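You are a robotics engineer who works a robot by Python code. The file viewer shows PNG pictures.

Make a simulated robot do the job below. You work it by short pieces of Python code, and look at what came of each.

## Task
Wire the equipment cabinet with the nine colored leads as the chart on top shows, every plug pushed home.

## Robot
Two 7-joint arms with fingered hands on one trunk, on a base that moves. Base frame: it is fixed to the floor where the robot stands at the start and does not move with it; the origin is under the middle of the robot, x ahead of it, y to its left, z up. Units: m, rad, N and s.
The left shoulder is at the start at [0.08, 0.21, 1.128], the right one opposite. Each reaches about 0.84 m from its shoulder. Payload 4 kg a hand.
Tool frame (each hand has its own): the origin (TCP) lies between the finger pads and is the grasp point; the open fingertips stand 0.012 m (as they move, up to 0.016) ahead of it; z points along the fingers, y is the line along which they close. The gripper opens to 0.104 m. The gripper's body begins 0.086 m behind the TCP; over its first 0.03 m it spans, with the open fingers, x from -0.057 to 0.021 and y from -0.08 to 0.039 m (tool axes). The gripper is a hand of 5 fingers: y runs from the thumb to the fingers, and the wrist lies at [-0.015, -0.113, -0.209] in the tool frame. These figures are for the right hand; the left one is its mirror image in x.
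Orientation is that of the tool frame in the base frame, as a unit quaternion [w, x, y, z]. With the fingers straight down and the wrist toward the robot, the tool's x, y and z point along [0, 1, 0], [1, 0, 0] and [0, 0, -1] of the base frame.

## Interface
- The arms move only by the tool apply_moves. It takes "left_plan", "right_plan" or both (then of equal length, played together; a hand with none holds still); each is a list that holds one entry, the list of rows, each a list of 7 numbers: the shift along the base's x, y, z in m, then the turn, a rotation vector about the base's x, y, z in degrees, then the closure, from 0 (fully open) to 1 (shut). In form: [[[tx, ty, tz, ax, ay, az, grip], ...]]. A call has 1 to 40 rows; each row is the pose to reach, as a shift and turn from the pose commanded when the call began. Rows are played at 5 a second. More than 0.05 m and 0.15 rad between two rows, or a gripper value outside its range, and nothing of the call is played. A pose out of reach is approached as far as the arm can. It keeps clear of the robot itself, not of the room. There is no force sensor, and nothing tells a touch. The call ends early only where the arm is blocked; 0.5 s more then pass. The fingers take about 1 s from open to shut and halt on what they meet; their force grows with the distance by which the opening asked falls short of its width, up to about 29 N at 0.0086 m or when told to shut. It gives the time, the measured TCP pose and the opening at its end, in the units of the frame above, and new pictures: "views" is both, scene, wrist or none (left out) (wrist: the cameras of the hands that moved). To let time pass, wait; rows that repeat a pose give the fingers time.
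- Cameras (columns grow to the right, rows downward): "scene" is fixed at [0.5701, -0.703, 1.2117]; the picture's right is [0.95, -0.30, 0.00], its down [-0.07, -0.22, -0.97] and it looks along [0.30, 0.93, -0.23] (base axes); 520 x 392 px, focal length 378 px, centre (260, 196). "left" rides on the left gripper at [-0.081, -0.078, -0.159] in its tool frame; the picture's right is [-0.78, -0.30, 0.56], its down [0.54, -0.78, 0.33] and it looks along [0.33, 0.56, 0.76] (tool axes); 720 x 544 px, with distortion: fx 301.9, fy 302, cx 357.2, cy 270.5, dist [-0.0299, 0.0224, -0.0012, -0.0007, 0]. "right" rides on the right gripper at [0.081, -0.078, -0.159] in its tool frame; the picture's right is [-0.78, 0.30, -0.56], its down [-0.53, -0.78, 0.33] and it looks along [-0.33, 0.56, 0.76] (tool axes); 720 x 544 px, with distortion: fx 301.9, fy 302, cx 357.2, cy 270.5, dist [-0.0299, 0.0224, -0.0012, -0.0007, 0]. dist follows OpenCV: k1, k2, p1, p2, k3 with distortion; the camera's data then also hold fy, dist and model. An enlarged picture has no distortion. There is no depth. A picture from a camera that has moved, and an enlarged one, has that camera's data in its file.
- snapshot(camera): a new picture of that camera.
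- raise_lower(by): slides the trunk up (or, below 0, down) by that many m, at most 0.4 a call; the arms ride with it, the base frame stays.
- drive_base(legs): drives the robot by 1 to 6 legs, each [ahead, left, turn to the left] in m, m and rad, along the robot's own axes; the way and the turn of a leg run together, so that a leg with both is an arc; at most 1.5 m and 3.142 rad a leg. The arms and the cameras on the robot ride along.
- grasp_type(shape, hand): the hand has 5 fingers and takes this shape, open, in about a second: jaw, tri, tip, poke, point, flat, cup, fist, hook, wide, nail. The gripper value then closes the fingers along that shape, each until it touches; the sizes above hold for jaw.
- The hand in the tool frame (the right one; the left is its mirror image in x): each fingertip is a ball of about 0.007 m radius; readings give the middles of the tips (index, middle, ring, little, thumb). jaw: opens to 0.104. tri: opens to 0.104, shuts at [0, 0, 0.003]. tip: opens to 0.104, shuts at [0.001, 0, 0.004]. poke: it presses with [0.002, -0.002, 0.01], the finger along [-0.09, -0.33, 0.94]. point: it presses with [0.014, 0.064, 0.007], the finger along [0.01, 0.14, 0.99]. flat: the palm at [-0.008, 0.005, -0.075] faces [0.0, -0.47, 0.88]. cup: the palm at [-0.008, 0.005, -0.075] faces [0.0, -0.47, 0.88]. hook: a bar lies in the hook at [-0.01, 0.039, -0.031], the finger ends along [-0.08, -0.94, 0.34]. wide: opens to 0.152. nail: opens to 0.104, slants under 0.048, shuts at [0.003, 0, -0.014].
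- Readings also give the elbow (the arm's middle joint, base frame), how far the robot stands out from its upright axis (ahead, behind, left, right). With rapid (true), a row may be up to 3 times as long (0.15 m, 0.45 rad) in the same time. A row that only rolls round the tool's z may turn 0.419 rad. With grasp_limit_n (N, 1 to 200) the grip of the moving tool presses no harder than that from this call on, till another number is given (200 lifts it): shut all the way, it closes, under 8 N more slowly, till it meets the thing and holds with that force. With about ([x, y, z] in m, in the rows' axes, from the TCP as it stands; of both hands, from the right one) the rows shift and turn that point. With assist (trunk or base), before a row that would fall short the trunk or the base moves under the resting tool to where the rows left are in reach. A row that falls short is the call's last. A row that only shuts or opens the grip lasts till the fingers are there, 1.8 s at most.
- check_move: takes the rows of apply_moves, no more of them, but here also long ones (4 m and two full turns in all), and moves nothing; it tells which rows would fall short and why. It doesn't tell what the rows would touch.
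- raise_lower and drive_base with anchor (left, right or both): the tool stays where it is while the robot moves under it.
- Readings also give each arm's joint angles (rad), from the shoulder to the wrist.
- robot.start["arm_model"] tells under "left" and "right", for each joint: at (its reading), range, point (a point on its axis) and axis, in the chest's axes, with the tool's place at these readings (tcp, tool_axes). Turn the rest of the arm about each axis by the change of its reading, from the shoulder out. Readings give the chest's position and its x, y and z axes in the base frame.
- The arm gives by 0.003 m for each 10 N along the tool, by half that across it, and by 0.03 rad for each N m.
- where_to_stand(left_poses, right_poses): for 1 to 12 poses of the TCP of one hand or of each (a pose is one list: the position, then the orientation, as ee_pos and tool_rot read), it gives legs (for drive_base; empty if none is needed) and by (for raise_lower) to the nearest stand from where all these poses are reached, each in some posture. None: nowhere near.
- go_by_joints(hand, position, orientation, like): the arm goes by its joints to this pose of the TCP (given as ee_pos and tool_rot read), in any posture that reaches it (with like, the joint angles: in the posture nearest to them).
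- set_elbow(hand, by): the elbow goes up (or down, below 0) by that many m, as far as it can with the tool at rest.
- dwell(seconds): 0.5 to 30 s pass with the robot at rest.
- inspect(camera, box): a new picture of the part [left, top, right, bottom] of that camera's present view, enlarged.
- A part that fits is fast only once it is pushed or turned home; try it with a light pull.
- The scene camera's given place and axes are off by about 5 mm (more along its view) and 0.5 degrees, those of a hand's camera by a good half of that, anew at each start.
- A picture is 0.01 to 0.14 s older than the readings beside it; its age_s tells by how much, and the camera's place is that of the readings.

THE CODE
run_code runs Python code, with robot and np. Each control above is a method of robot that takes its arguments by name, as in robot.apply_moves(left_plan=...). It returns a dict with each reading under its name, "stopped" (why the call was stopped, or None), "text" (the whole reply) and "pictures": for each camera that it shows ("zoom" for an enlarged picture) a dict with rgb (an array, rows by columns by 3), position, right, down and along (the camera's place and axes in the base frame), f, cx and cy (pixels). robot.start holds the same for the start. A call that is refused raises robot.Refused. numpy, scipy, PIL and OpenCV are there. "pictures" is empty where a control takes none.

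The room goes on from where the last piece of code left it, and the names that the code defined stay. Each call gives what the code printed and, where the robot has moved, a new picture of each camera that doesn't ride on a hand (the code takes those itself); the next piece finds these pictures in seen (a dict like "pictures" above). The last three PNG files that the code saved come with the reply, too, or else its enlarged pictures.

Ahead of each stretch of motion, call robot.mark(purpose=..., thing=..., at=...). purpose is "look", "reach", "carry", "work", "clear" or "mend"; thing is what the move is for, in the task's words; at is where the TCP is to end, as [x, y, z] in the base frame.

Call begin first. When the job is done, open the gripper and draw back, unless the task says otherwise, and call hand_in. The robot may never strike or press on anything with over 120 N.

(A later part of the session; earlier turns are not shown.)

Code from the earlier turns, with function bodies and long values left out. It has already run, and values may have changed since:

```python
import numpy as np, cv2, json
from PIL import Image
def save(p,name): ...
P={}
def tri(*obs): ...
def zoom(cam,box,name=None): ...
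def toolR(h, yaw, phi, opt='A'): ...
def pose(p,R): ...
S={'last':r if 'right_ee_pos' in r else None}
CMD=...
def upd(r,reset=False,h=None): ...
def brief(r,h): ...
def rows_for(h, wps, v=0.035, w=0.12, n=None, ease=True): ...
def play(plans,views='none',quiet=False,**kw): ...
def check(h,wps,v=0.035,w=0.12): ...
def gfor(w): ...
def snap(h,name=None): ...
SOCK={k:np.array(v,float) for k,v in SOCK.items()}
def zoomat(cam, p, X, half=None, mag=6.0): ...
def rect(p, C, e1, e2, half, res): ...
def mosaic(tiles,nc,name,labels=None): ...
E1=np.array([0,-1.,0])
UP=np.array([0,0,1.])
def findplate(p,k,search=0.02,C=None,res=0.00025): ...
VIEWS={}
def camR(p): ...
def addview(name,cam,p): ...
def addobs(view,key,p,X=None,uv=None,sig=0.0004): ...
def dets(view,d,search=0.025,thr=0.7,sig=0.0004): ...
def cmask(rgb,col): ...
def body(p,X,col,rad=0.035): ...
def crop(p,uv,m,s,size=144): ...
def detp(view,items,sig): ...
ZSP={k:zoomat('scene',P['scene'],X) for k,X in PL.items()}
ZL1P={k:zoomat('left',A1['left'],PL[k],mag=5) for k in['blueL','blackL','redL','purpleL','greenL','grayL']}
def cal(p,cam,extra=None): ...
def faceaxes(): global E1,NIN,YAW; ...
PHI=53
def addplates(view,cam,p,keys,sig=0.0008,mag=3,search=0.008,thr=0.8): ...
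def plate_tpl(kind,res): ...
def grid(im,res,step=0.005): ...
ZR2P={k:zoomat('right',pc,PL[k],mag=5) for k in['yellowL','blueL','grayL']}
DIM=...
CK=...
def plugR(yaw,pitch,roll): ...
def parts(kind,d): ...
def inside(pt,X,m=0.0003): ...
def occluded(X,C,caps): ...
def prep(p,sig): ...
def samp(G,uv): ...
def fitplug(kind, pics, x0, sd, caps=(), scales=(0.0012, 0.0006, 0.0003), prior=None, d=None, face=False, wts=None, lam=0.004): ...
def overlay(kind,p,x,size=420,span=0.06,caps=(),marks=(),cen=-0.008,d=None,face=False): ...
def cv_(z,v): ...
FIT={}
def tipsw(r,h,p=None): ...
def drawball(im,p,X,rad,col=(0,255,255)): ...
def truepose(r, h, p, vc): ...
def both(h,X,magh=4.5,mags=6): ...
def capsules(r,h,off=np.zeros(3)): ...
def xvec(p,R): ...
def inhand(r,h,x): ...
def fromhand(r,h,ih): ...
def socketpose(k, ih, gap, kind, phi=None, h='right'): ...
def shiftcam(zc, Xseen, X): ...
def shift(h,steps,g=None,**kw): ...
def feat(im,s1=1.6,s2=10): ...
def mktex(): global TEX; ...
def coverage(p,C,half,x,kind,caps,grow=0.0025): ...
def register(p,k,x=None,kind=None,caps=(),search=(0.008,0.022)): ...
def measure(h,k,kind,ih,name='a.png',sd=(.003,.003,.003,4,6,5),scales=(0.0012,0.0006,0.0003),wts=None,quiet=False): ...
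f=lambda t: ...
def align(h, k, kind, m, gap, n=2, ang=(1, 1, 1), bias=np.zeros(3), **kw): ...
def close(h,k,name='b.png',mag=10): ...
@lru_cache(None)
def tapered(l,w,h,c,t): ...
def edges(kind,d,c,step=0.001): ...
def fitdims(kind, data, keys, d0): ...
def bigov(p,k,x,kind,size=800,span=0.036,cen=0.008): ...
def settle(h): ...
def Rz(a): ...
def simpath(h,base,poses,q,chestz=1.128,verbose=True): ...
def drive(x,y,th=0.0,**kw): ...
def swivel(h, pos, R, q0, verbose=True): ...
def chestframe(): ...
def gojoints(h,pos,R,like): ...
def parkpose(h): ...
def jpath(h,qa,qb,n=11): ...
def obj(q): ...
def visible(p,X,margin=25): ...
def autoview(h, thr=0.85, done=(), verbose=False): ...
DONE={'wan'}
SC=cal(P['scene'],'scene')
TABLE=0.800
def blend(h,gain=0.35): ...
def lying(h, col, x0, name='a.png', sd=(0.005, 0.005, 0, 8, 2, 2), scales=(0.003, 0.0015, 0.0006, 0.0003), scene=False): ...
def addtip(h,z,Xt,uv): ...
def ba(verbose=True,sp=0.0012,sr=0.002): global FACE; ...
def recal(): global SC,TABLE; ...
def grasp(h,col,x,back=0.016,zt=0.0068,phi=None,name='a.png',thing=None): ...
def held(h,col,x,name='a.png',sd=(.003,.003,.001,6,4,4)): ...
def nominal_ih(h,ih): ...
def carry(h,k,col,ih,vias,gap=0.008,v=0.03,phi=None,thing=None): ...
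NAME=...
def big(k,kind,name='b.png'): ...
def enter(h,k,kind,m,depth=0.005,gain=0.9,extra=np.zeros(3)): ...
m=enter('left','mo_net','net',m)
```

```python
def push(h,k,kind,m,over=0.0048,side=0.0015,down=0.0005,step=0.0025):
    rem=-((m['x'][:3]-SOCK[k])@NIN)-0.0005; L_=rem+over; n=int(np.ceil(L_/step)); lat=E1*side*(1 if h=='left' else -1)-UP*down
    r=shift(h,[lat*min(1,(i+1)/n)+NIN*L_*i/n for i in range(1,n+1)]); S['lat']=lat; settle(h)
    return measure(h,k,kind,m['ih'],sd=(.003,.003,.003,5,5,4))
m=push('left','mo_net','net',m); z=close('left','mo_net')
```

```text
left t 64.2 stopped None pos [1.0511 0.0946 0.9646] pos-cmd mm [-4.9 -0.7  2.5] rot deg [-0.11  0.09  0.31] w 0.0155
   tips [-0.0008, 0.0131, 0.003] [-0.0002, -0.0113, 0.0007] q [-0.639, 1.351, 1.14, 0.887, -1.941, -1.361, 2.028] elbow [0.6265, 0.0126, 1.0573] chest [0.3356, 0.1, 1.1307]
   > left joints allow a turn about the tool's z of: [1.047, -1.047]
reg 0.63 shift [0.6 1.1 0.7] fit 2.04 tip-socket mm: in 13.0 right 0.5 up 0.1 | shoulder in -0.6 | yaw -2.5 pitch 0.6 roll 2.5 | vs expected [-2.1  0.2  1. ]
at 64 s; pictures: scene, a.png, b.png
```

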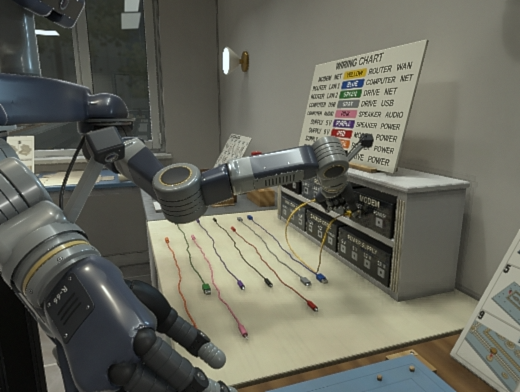

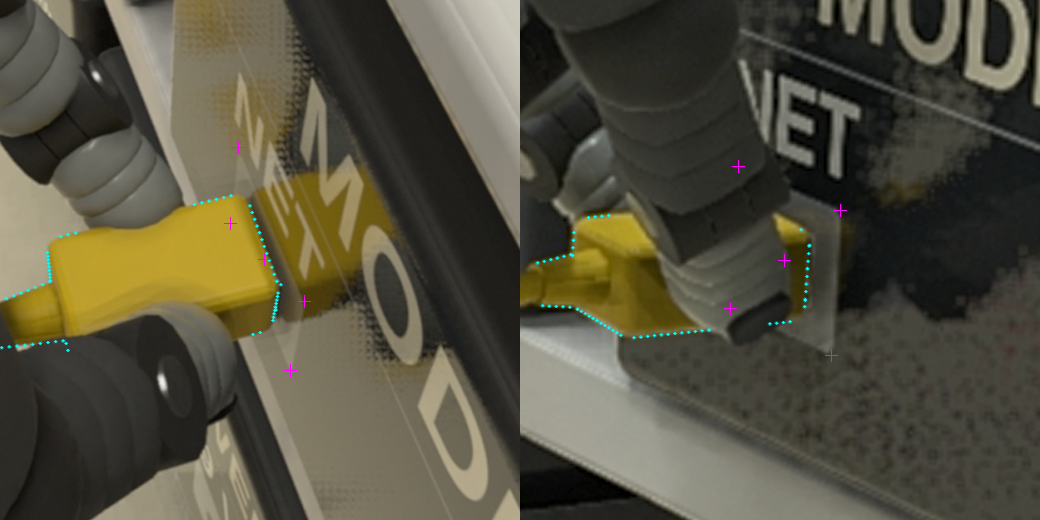

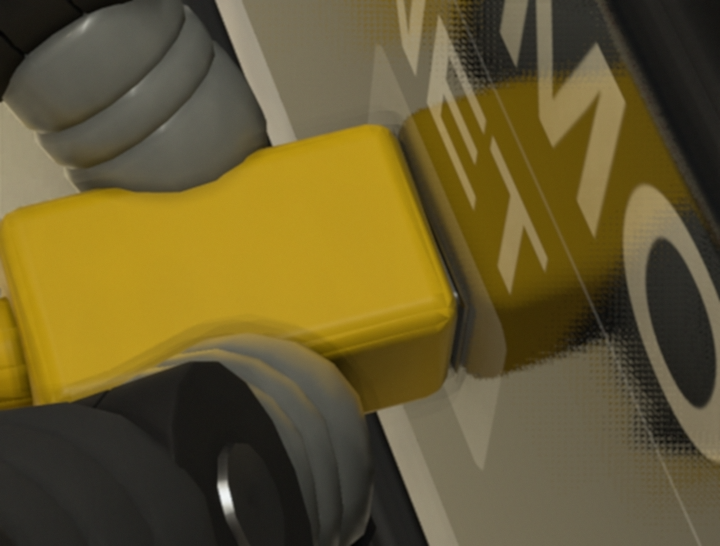

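```python
def tug(h,k,kind,m,back=0.008):
    lat=-S.get('lat',np.zeros(3)); r=shift(h,[lat*0.5-NIN*back*0.4,lat-NIN*back*0.75,lat-NIN*back]); settle(h)
    return measure(h,k,kind,m['ih'],sd=(.003,.003,.003,5,5,4))
m=tug('left','mo_net','net',m)
z=zoom('scene',[265,190,365,300],'b.png'); z=zoom('left',[200,330,380,470],'c.png')
```

```text
left t 65.2 stopped None pos [1.0493 0.0955 0.9645] pos-cmd mm [ 1.4 -1.   1.9] rot deg [-0.04  0.05  0.09] w 0.0151
   tips [-0.0004, 0.0117, 0.0027] [-0.0018, -0.0116, 0.0017] q [-0.663, 1.34, 1.138, 0.932, -1.93, -1.349, 2.005] elbow [0.6197, 0.012, 1.0558] chest [0.3379, 0.0982, 1.1312]
   > left joints allow a turn about the tool's z of: [1.047, -1.047]
reg 0.67 shift [ 0.6 -0.1  0.1] fit 2.01 tip-socket mm: in 13.0 right 0.2 up 0.5 | shoulder in -0.6 | yaw 0.4 pitch 1.5 roll 1.2 | vs expected [ 2.2 -0.6  1.5]
at 65 s; pictures: scene, a.png, b.png, c.png
```

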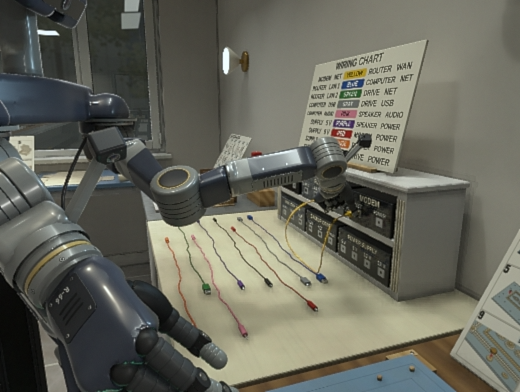

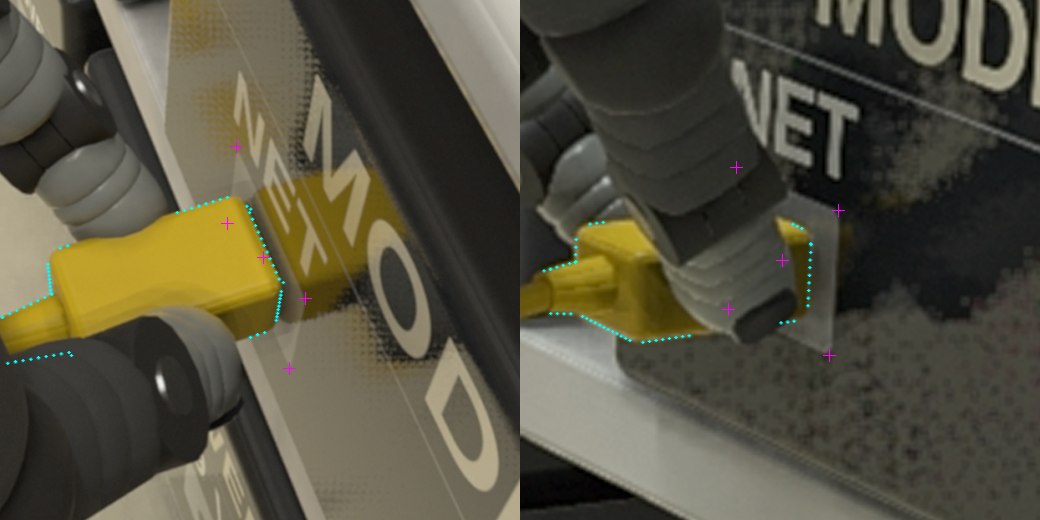

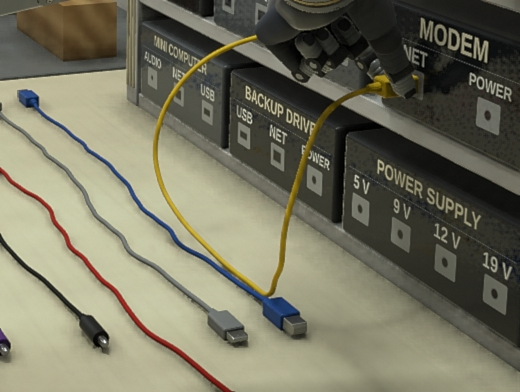

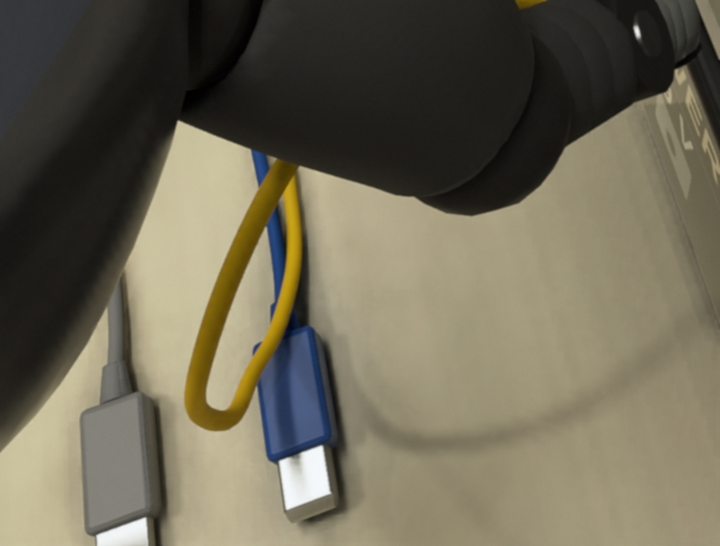

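```python
def release(h,k,col,wps_after,v=0.04,w=0.13,fwd=0.0025):
    kind=CK[col]; c=CMD[h]; g=gfor(DIM[kind]['W']+0.012); end=wps_after[-1][0]
    robot.mark(purpose='clear',thing='%s lead plug in %s'%(col,NAME[k]),at=[float(a) for a in end])
    c0=dict(c); c['p']=c['p']+NIN*fwd; c['g']=g; T=c['p']
    rows=rows_for(h,[(T-NIN*0.016+UP*0.022,c['R'],g),(T-NIN*0.06+UP*0.07,c['R'],g)]+[(p_,R_,gfor(0.03)) for p_,R_ in wps_after],v=v,w=w); c.update(c0)
    rows=[[float(a) for a in NIN*fwd]+[0,0,0,g]]*2+[[r_[0]+NIN[0]*fwd,r_[1]+NIN[1]*fwd]+r_[2:] for r_ in rows]; rows=[[float(a) for a in r_] for r_ in rows]
    rr=robot.check_move(**{h+'_plan':[rows]})
    if 'every row is in reach' not in rr['text']: print(rr['text']); return None
    r=play({h:rows}); blend(h,0.6); DONE.add(k); return r
r=release('left','mo_net','yellow',[parkpose('left')])
vn,p=autoview('left',done=DONE); print(vn); save(p,'a.png')
z=zoom('scene',[265,180,365,300],'b.png')
```

```text
left t 68.9 stopped None pos [0.9055 0.3315 1.0118] pos-cmd mm [-1.1 -1.4  1.8] rot deg [-0.18 -0.16 -0.04] w 0.0272
   tips [0.0004, 0.0225, 0.004] [-0.0001, -0.0229, 0.0029] q [-0.347, 1.461, 1.484, 2.203, -0.511, -1.517, -0.274] elbow [0.6983, 0.0591, 1.0938] chest [0.3364, 0.0994, 1.127]
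   > left joints allow a turn about the tool's z of: [4.189, -2.443]
V5
at 69 s; pictures: scene, a.png, b.png
```

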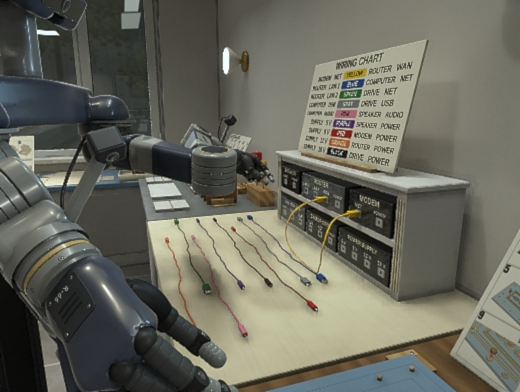

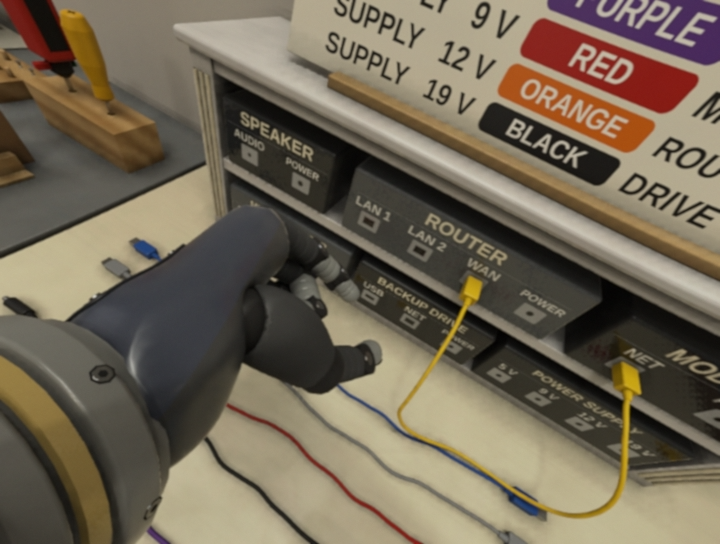

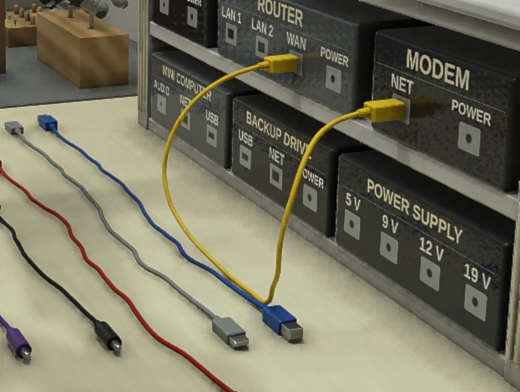

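```python
recal(); mktex()
FIT['blueL'][:3]+=np.array([-0.002,0,0])
def approach(h,col,x,vias=(),up=0.055,back=0.008,v=0.04,w=0.13,phi=None,thing=None,other=None,**kw):
    kind=CK[col]; a=plugR(x[3],0,0)[:,0]; G=x[:3]-0.016*a; Rg=toolR(h,x[3],phi or PHI); g=gfor(DIM[kind]['W']+0.013)
    side=Rg[:,1]; pre=G-a*back-side*0.004; pre[2]=TABLE+0.006+up
    wps=[(np.array(p_,float),R_,g) for p_,R_ in vias]+[(pre,Rg,g)]; plans={h:rows_for(h,wps,v=v,w=w)}
    if other: plans[other[0]]=rows_for(other[0],other[1],n=len(plans[h]))
    N=max(len(v_) for v_ in plans.values()); rr=robot.check_move(**{k+'_plan':[v_+[v_[-1]]*(N-len(v_))] for k,v_ in plans.items()})
    if 'every row is in reach' not in rr['text']: print(rr['text']); return None
    robot.mark(purpose='reach',thing=thing or col+' lead plug',at=[float(a_) for a_ in G])
    r=play(plans); return lying(h,col,x,**kw)
robot.mark(purpose='reach',thing='blue lead, left plug',at=[0.938,0.648,0.81])
r=drive(0.31,0.55,np.radians(15)); brief(r,'right')
x=approach('right','blue',FIT['blueL'],vias=[([0.90,0.54,0.95],toolR('right',75,50))],thing='blue lead, left plug')
```

```text
scene [ -3.4   0.1 -10.3   9.2 -13.5  -2. ] sd [2.5 1.9 2.5 1.  2.  1.9]
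left [ 2.8  3.6 -1.7 -4.2  3.1 -0.2] sd [0.6 0.7 1.4 2.1 2.1 1.6]
right [ 0.1  1.1  3.1  1.8 -1.7  1. ] sd [0.6 0.7 1.5 2.1 2.4 2. ]
face [ 1.06   -0.0432  0.8436  0.9596  0.8069] sd [0.0012 0.002  0.0015 0.0014 0.0017]
yaw 2.4750195058223534 table 0.7994531202100693
base [0.3043, 0.5414, 0.269] None
right t 72.0 stopped None pos [0.8517 0.2502 1.0087] pos-cmd mm [0. 0. 0.] rot deg [0. 0. 0.] w 0.0276
   tips [-0.0008, 0.0222, 0.0041] [0.0008, -0.0233, 0.0032] q [0.147, 0.621, 0.709, 2.201, 0.065, -1.749, 0.614] elbow [0.5996, 0.3889, 0.8761] chest [0.3091, 0.5397, 1.1276]
right t 74.9 stopped None pos [0.9356 0.6424 0.8615] pos-cmd mm [1.1 2.3 1. ] rot deg [ 0.2  -0.02  0.29] w 0.0276
   tips [-0.0008, 0.0222, 0.0041] [0.0008, -0.0233, 0.0032] q [-0.293, 0.614, 0.304, 1.436, 0.201, -1.227, 0.436] elbow [0.568, 0.4461, 0.873] chest [0.3096, 0.5398, 1.1276]
   > right joints allow a turn about the tool's z of: [2.094, -2.094]
blue lying [ 0.9375  0.6634  0.8059 91.2262 -3.0478 -0.2553] fit 0.98 moved [-0.3 -0.7  0. ]
at 75 s; pictures: scene, a.png
```

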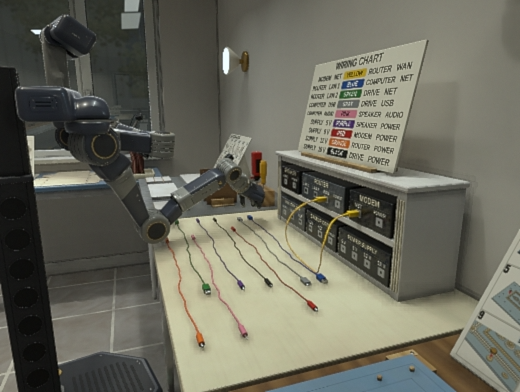

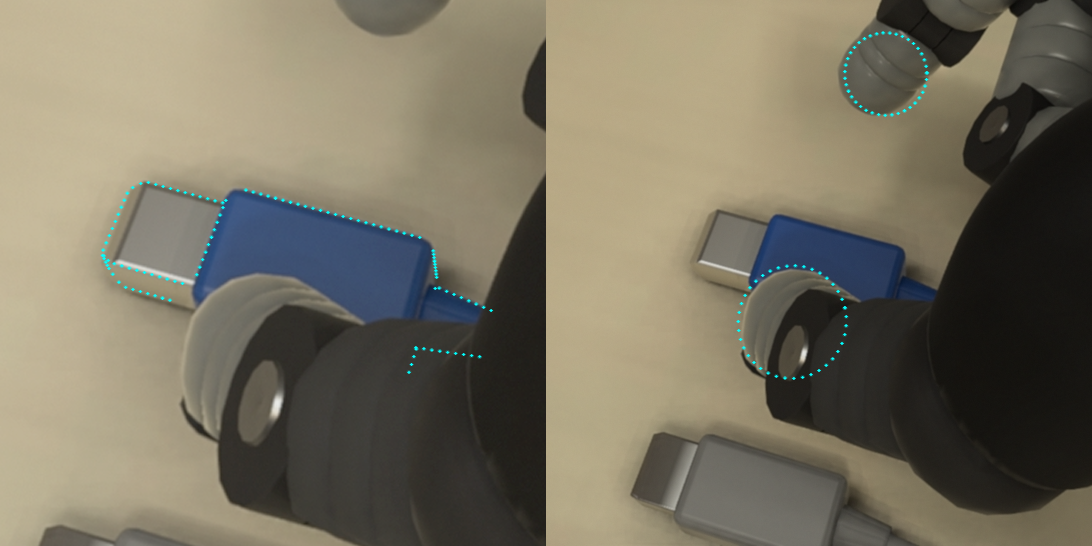

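```python
pc=cal(S['ly']['p'],'right'); zg=cal(zoomat('right',pc,np.array([0.896,0.648,0.805]),mag=6),'right'); save(zg,'b.png')
r=robot.set_elbow(hand='right',by=0.06); upd(r); brief(r,'right')
xb=x.copy()
IH=grasp('right','blue',xb,thing='blue lead, left plug')
```

```text
right t 76.5 stopped None pos [0.9356 0.6421 0.8619] pos-cmd mm [0.6 0.9 1.5] rot deg [0.2  0.03 0.14] w 0.0276
   tips [-0.0008, 0.0222, 0.0041] [0.0008, -0.0233, 0.0032] q [-0.737, 0.867, 1.091, 1.438, -0.117, -1.243, 0.024] elbow [0.5427, 0.5547, 0.9265] chest [0.3096, 0.5401, 1.128]
right t 79.0 stopped None pos [0.9379 0.6465 0.8098] pos-cmd mm [0.  0.9 1.2] rot deg [-0.05  0.13 -0.07] w 0.0196
   tips [0.001, 0.0122, 0.0034] [0.0007, -0.0141, 0.0023] q [-0.749, 0.806, 1.143, 1.346, -0.065, -1.105, -0.01] elbow [0.5322, 0.5456, 0.9133] chest [0.3094, 0.54, 1.1276]
   > right joints allow a turn about the tool's z of: [1.92, -1.745]
held [ 0.9363  0.6641  0.8049 91.4334 -3.3253  0.6134] fit 1.09 in hand [ 0.0125 -0.0012  0.014 ] axis [ 0.7639 -0.0032  0.6453]
at 79 s; pictures: scene, b.png, a.png
```

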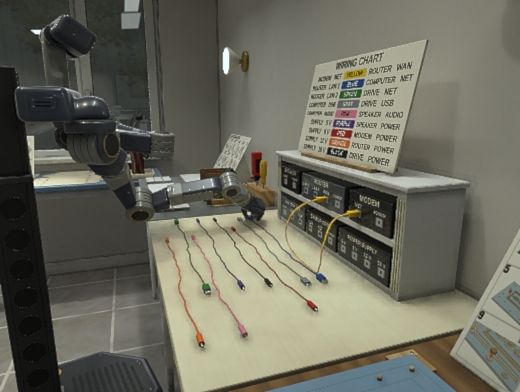

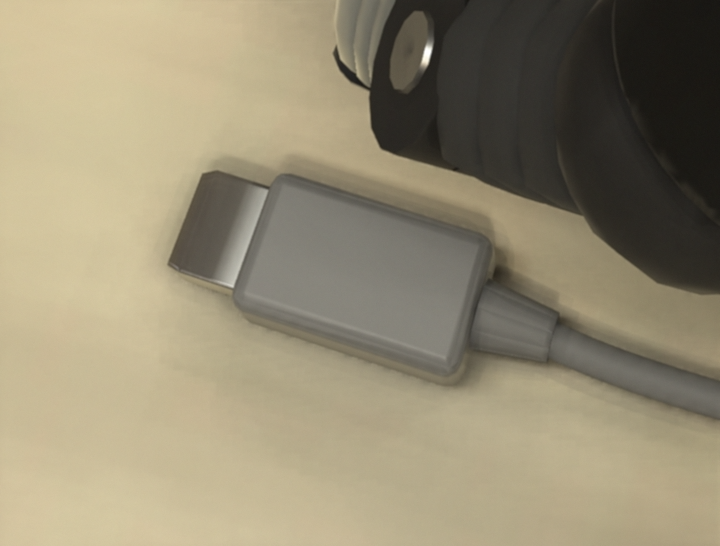

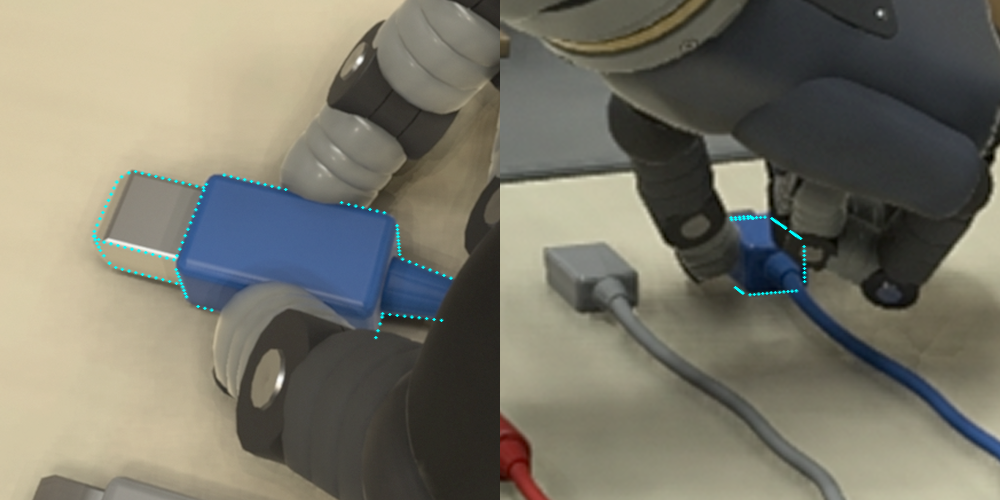

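```python
p5=cv_(p if False else dict(position=VIEWS['V5']['p'],right=VIEWS['V5']['R'][:,0],down=VIEWS['V5']['R'][:,1],along=VIEWS['V5']['R'][:,2],f=301.9,fy=302.0,cx=357.2,cy=270.5,dist=P['left']['dist']),'V5')
X,e=tri((p5,174,26),(SC,275.5,151.8),(cv_(P['left'],'L0'),145,110)); print(X,e,'overhang',-(X-SOCK['sp_audio'])@NIN)
X,e=tri((p5,177,37),(SC,277,155)); print(X,e,-(X-SOCK['sp_audio'])@NIN)
pr=cal(snap('right'),'right'); save(pr,'a.png')
cam=pr['position']; z=cal(zoomat('scene',SC,cam,mag=6),'scene'); im=z['rgb'].copy(); drawball(im,z,cam,0.02); Image.fromarray(im).save('b.png')
```

```text
[1.0327 0.6335 1.0624] [0.0016099451638299498, 0.0021505695504936712, 0.0018474229812816543] overhang 0.01204035512038933
[1.0479 0.656  1.0457] [0.0004096466011323473, 0.00040964660113238833] -0.0040511055948939684
at 79 s; pictures: a.png, b.png
```

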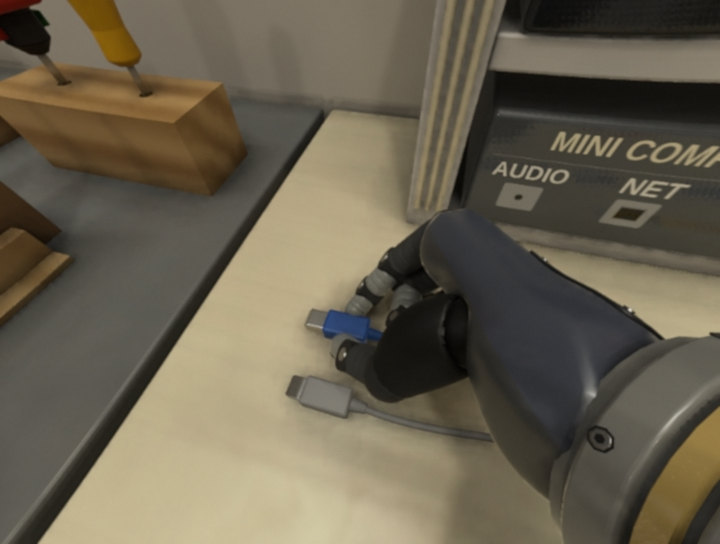

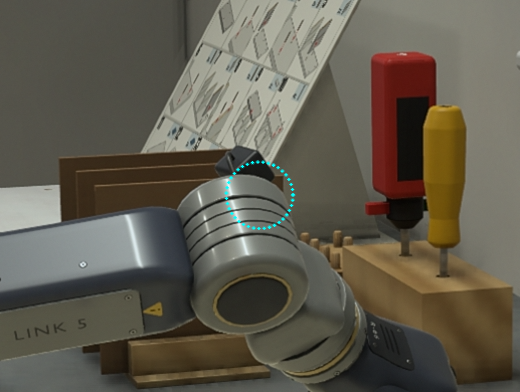

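```python
IH=nominal_ih('right',IH); T0=CMD['right']['p']; Tp,_=socketpose('pc_net',IH,0.008,'net',phi=PHI,h='right')
m=carry('right','pc_net','blue',IH,[(T0+[0,-0.002,0.025],91),([0.955,0.575,0.885],50),(Tp-NIN*0.022+[0,0.006,0.006],8)])
save(m['p'],'b.png')
```

```text
right t 83.1 stopped None pos [1.0098 0.4939 0.8482] pos-cmd mm [-0.8 -0.1  1. ] rot deg [-0.37  0.01  0.42] w 0.0189
   tips [0.001, 0.0122, 0.0034] [0.0005, -0.0127, 0.0014] q [-0.716, 1.058, 1.098, 1.018, -1.653, -1.173, 1.993] elbow [0.5663, 0.5826, 0.9734] chest [0.3096, 0.5402, 1.1271]
   > right joints allow a turn about the tool's z of: [1.396, -5.061]
reg 0.87 shift [-1.2 -1.2 -0. ] fit 1.97 tip-socket mm: in -10.1 right 1.0 up 1.0 | shoulder in -23.7 | yaw 1.0 pitch -0.4 roll 1.0 | vs expected [ 0.3 -0.2 -0.3]
at 83 s; pictures: scene, a.png, b.png
```

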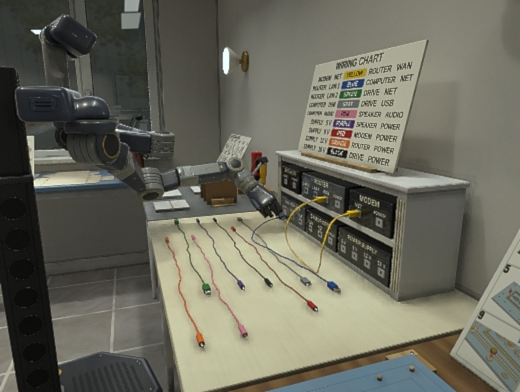

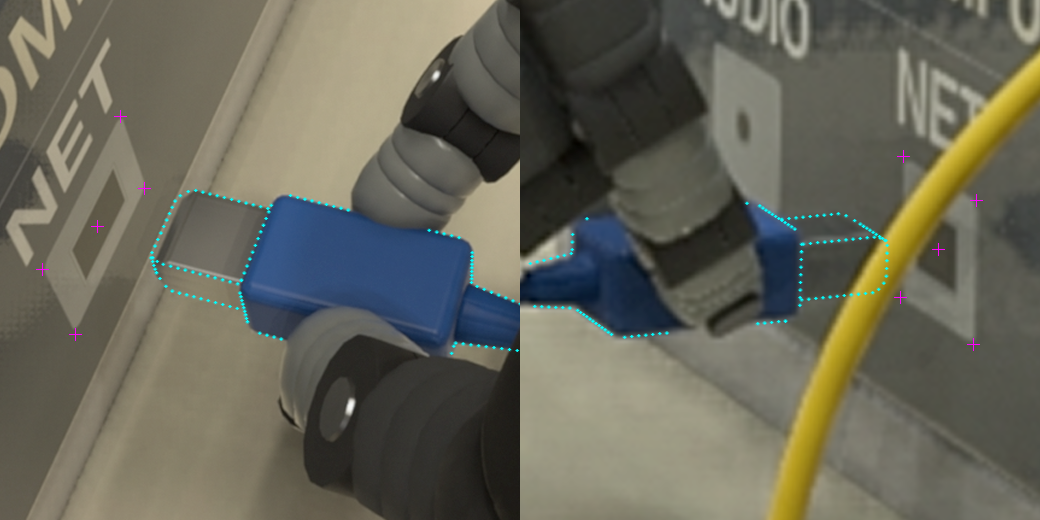

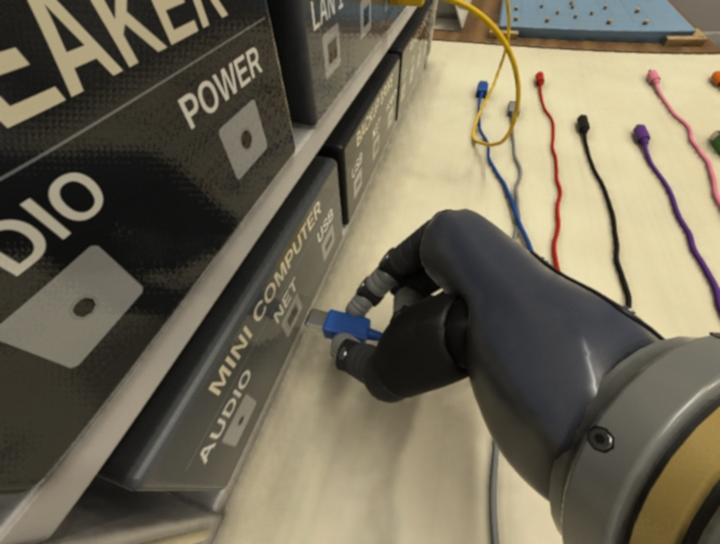

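```python
def near(h,k,col,m,gap=0.0015,ang=(0.7,0.5,0.6)):
    kind=CK[col]; robot.mark(purpose='work',thing='%s lead plug into %s'%(col,NAME[k]),at=[float(a) for a in CMD[h]['p']-NIN*((m['x'][:3]-SOCK[k])@NIN)])
    r=align(h,k,kind,m,gap,n=3,ang=ang); settle(h); return measure(h,k,kind,m['ih'])
m=near('right','pc_net','blue',m); big('pc_net','net')
```

```text
align dT mm [ 8.5  1.8 -1.1] turn [-0.6 -0.2 -0.7]
right t 83.9 stopped None pos [1.0169 0.4944 0.8474] pos-cmd mm [-2.  -1.3  0.9] rot deg [0.19 0.   0.17] w 0.0189
   tips [0.001, 0.0122, 0.0034] [0.0005, -0.0127, 0.0014] q [-0.682, 1.07, 1.079, 0.955, -1.674, -1.182, 2.042] elbow [0.5757, 0.5781, 0.9741] chest [0.3087, 0.5397, 1.1267]
   > right joints allow a turn about the tool's z of: [1.396, -5.061]
reg 0.82 shift [-1.5 -2.8  0.6] fit 1.93 tip-socket mm: in -2.0 right 0.1 up -0.3 | shoulder in -15.6 | yaw 0.5 pitch 0.0 roll 0.7 | vs expected [-0.1  0.1  0.2]
at 84 s; pictures: scene, a.png, b.png
```

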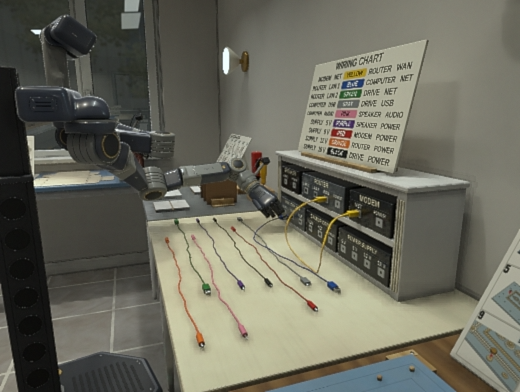

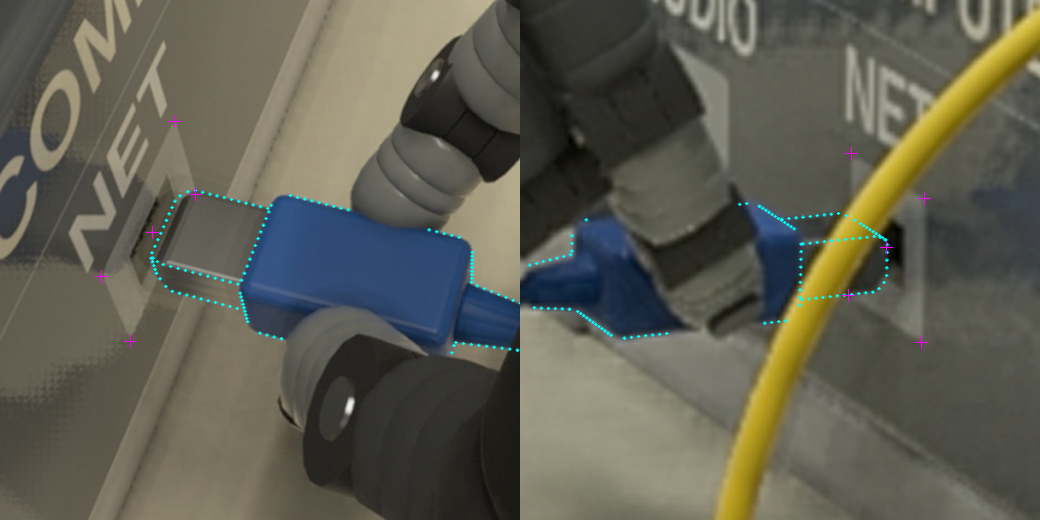

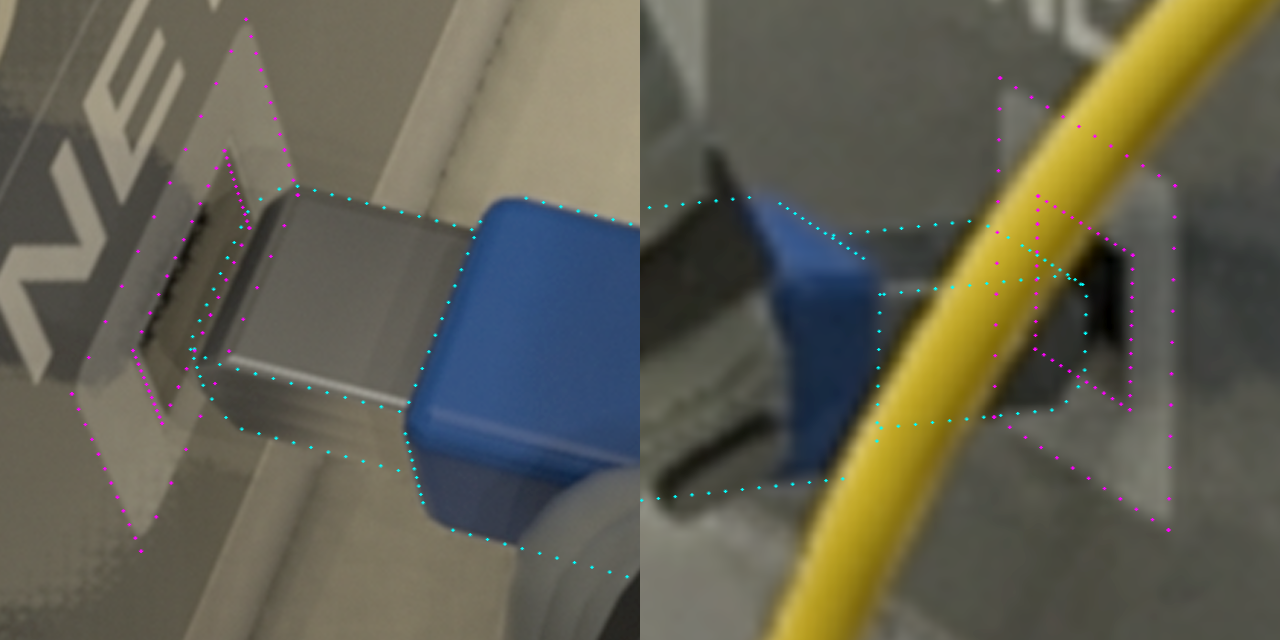

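```python
def seat(h,k,col,m,over=0.0048,side=0.0015,entered=None,back=0.008,extra=np.zeros(3)):
    kind=CK[col]; tl=[]
    if not entered:
        m=enter(h,k,kind,m,extra=extra); tl+=m['tl']; d=m['d']
        if not(d@NIN>0.002 and abs(d@E1)<0.0012 and abs(d[2])<0.0012): print('NOT ENTERED'); return m,False
    m=push(h,k,kind,m,over=over,side=side); tl+=m['tl']; sh=(m['x'][:3]-SOCK[k])@NIN
    ok=sh>-0.0011
    if ok:
        m=tug(h,k,kind,m,back=back); tl+=m['tl']; ok=(m['x'][:3]-SOCK[k])@NIN>-0.0012
    mosaic([cv2.resize(t,(400,400),interpolation=cv2.INTER_AREA) for t in tl],2,'a.png'); close(h,k); print('HOME' if ok else 'NOT HOME'); return m,ok
m,ok=seat('right','pc_net','blue',m)
```

```text
right t 85.2 stopped None pos [1.025  0.4963 0.8486] pos-cmd mm [-0.9  0.2  1.9] rot deg [0.08 0.   0.14] w 0.0183
   tips [0.001, 0.0122, 0.0034] [0.0005, -0.0127, 0.0014] q [-0.654, 1.082, 1.068, 0.913, -1.681, -1.185, 2.056] elbow [0.5803, 0.578, 0.9795] chest [0.3073, 0.5391, 1.127]
   > right joints allow a turn about the tool's z of: [1.222, -5.061]
reg 0.78 shift [-1.6 -1.3  0. ] fit 2.10 tip-socket mm: in 3.9 right 0.1 up 0.4 | shoulder in -9.7 | yaw 0.1 pitch 0.6 roll 0.4 | vs expected [-0.4 -0.2 -0.2]
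right t 86.9 stopped None pos [1.0351 0.4963 0.848 ] pos-cmd mm [-4.7 -1.9  1.8] rot deg [-0.07  0.14 -0.16] w 0.0153
   tips [0.001, 0.0122, 0.0034] [0.0006, -0.0126, 0.0006] q [-0.6, 1.11, 1.045, 0.824, -1.696, -1.194, 2.093] elbow [0.5956, 0.5688, 0.9845] chest [0.306, 0.5401, 1.1276]
   > right joints allow a turn about the tool's z of: [1.047, -4.887]
reg 0.57 shift [-1.5 -1.1  0.1] fit 1.94 tip-socket mm: in 13.7 right -0.1 up 0.7 | shoulder in 0.1 | yaw 1.3 pitch 0.6 roll -1.2 | vs expected [-1.5  0.3  1. ]
right t 87.9 stopped None pos [1.0349 0.4964 0.8482] pos-cmd mm [3.  0.  1.5] rot deg [-0.03 -0.11  0.1 ] w 0.0146
   tips [0.001, 0.0122, 0.0034] [0.0016, -0.0136, 0.0012] q [-0.621, 1.096, 1.047, 0.86, -1.686, -1.19, 2.079] elbow [0.5944, 0.5686, 0.9799] chest [0.3081, 0.5399, 1.1266]
   > right joints allow a turn about the tool's z of: [1.222, -5.061]
reg 0.67 shift [-0.6 -1.9  0.7] fit 1.94 tip-socket mm: in 13.4 right 0.3 up -0.2 | shoulder in -0.2 | yaw -0.3 pitch -0.9 roll -2.2 | vs expected [ 1.9 -0.3 -0.8]
HOME
at 88 s; pictures: scene, a.png, b.png
```

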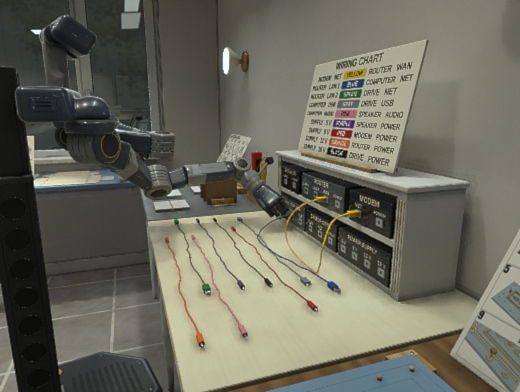

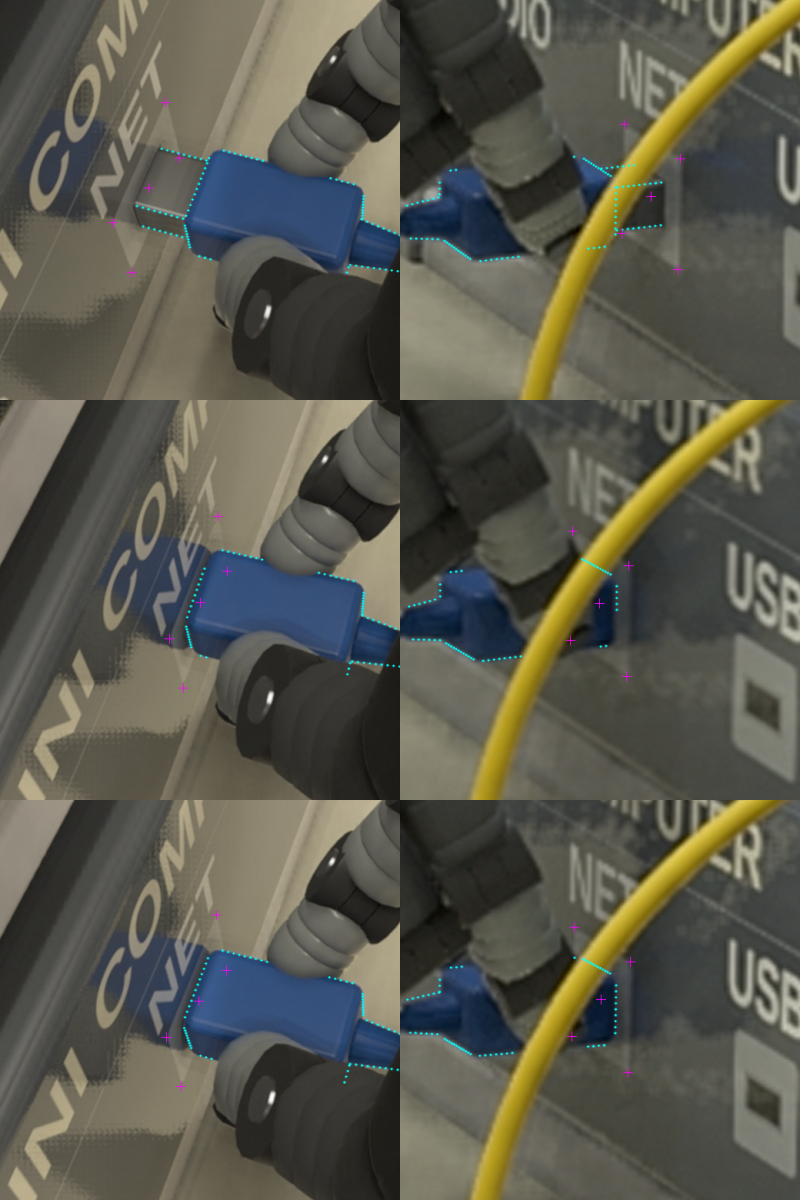

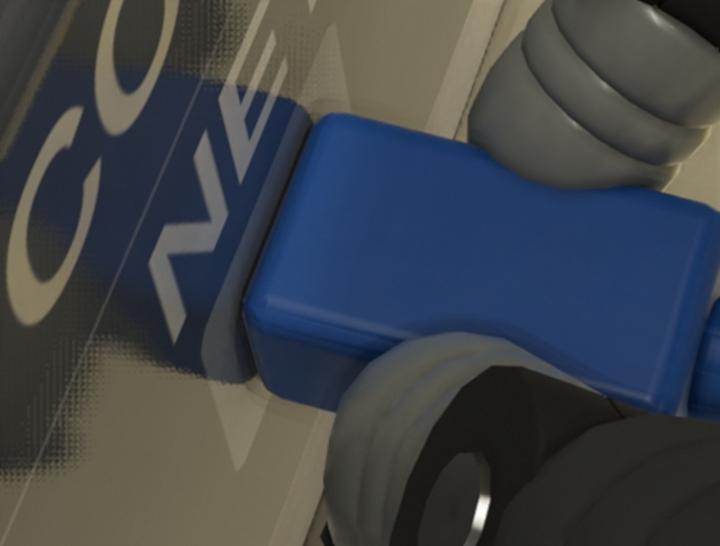

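```python
d0=dict(L=.0277,W=.0157,H=.0108,l=.0115,w=.012,h=.0046,c=.002,t=.001)
pg=[zg]+[cv_(ZR2P['grayL'],'R2'),cv_(ZL1P['grayL'],'L1'),cv_(ZSP['grayL'],'S')]
x0=np.array([0.8955,0.6615,TABLE+0.0054,92.3,0,0]); data=[]
for p_ in pg:
    x,sc=fitplug('usb',[p_],x0,[.004,.004,0,3,0,0],d=d0,scales=(0.002,0.001,0.0004)); print(x); data.append(([p_],x,()))
pR=cal(zoomat('scene',SC,np.array([0.918,0.075,0.805]),mag=6),'scene')
x,sc=fitplug('usb',[pR],[0.92,0.063,TABLE+0.0054,-88,0,0],[.004,.004,0,5,0,0],d=d0,scales=(0.002,0.001,0.0004)); data.append(([pR],x,())); print(x); FIT['grayR']=x
tl=[overlay('usb',p_[0],x,size=440,span=0.05,d=d0,cen=-0.007) for p_,x,_ in data]; mosaic(tl,3,'a.png')
```

```text
[ 0.895   0.659   0.8049 92.0308  0.      0.    ]
[ 0.8952  0.6578  0.8049 92.7598  0.      0.    ]
[ 0.8945  0.6606  0.8049 92.0692  0.      0.    ]
[ 0.8943  0.6584  0.8049 91.1123  0.      0.    ]
[  0.9193   0.0629   0.8049 -87.5524   0.       0.    ]
at 88 s; pictures: a.png
```

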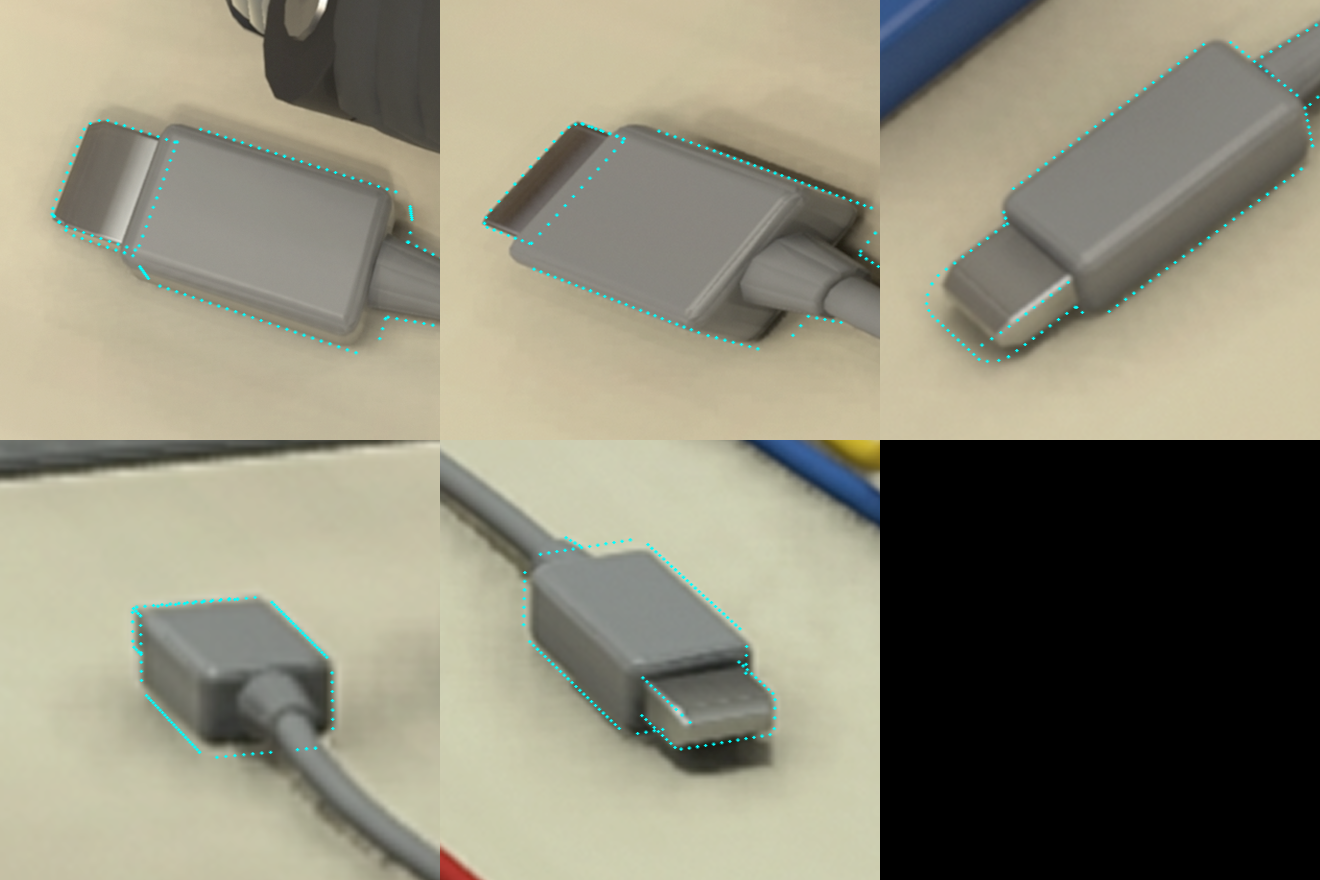

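```python
d0=dict(L=.0277,W=.0157,H=.0098,l=.0096,w=.012,h=.0044,c=.002,t=.0008)
data2=[]
for p_,x,_ in data:
    x=x.copy(); x[2]=TABLE+0.0049; x,sc=fitplug('usb',p_,x,[.003,.003,0,3,0,0],d=d0,scales=(0.0012,0.0006,0.0003)); data2.append((p_,x,())); print(x,sc)
d,xs=fitdims('usb',data2,['L','W','H','w','h','l','c','t'],d0)
tl=[overlay('usb',p_[0],x,size=440,span=0.05,d=d,cen=-0.007) for (p_,_,_),x in zip(data2,xs)]; mosaic(tl,3,'a.png')
```

```text
[ 0.895   0.6611  0.8044 92.1064  0.      0.    ] 0.8302297665188334
[ 0.8951  0.6602  0.8044 92.4095  0.      0.    ] 0.9162915050715948
[ 0.8949  0.6607  0.8044 91.9239  0.      0.    ] 0.779177441898782
[ 0.8947  0.6615  0.8044 92.1189  0.      0.    ] 1.0187593464129305
[  0.9196   0.0625   0.8044 -88.0664   0.       0.    ] 0.8966159184922519
{'L': 0.0277, 'W': 0.0157, 'H': 0.01, 'l': 0.0096, 'w': 0.012, 'h': 0.0042, 'c': 0.0018, 't': 0.0008}
{'L': 0.0277, 'W': 0.0157, 'H': 0.01, 'l': 0.0096, 'w': 0.012, 'h': 0.0042, 'c': 0.0018, 't': 0.0008}
at 88 s; pictures: a.png
```

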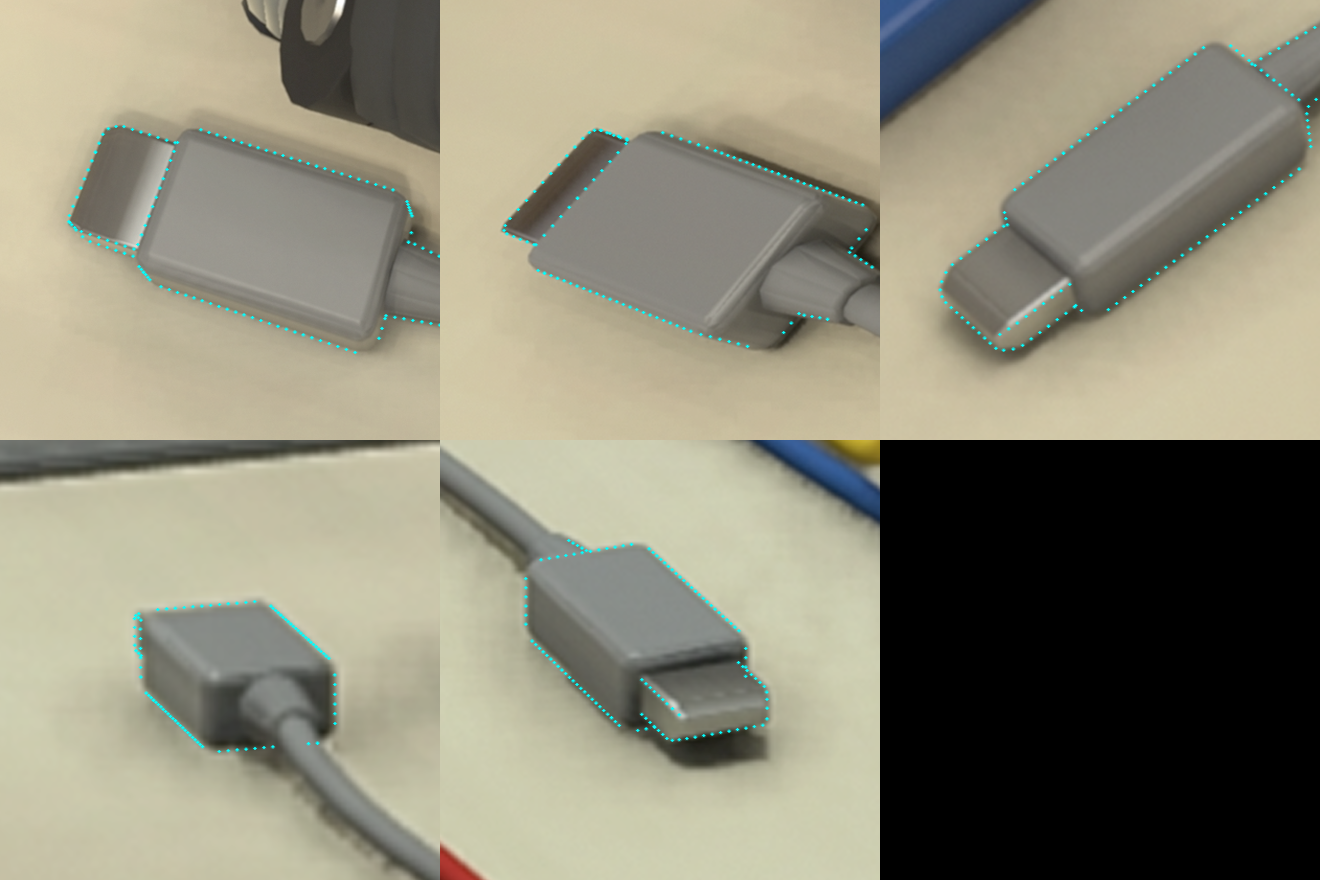

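```python
DIM['usb']=dict(L=.0277,W=.0157,H=.0100,l=.0096,w=.012,h=.0043,c=.0018,t=.0008)
FIT['grayL']=np.array([0.895,0.661,TABLE+0.005,92.1,0,0]); FIT['grayR']=xs[4]
def prepose(h,col,x,up=0.05,back=0.008,phi=None):
    a=plugR(x[3],0,0)[:,0]; G=x[:3]-0.016*a; Rg=toolR(h,x[3],phi or PHI); pre=G-a*back-Rg[:,1]*0.013; pre[2]=TABLE+0.006+up; return pre,Rg
def approach(h,col,x,vias=(),up=0.05,back=0.008,v=0.04,w=0.13,phi=None,thing=None,other=None,**kw):
    g=gfor(DIM[CK[col]]['W']+0.013); pre,Rg=prepose(h,col,x,up,back,phi)
    wps=[(np.array(p_,float),R_,g) for p_,R_ in vias]+[(pre,Rg,g)]; plans={h:rows_for(h,wps,v=v,w=w)}
    if other: plans[other[0]]=rows_for(other[0],other[1],n=len(plans[h]))
    N=max(len(v_) for v_ in plans.values()); rr=robot.check_move(**{k+'_plan':[v_+[v_[-1]]*(N-len(v_))] for k,v_ in plans.items()})
    if 'every row is in reach' not in rr['text']: print(rr['text']); return None
    robot.mark(purpose='reach',thing=thing or col+' lead plug',at=[float(a_) for a_ in x[:3]-0.016*plugR(x[3],0,0)[:,0]])
    r=play(plans); return lying(h,col,x,**kw)
r=release('right','pc_net','blue',[(np.array([0.90,0.58,0.90]),toolR('right',55,PHI)),prepose('right','gray',FIT['grayL'])])
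x=lying('right','gray',FIT['grayL']); save(S['ly']['p'],'b.png')
```

```text
right t 92.4 stopped None pos [0.883  0.6367 0.8548] pos-cmd mm [ 0.1  0.2 -0.7] rot deg [-0.05 -0.23  0.13] w 0.0284
   tips [0.0007, 0.0218, 0.0039] [-0.0001, -0.0239, 0.0033] q [-0.925, 0.782, 1.21, 1.651, -0.091, -1.295, 0.019] elbow [0.4985, 0.556, 0.9104] chest [0.3077, 0.5398, 1.127]
   > right joints allow a turn about the tool's z of: [2.967, -3.142]
gray lying [ 0.8948  0.6608  0.8045 92.6295  0.0087  0.3116] fit 0.72 moved [-0.2 -0.2  0. ]
at 92 s; pictures: scene, a.png, b.png
```

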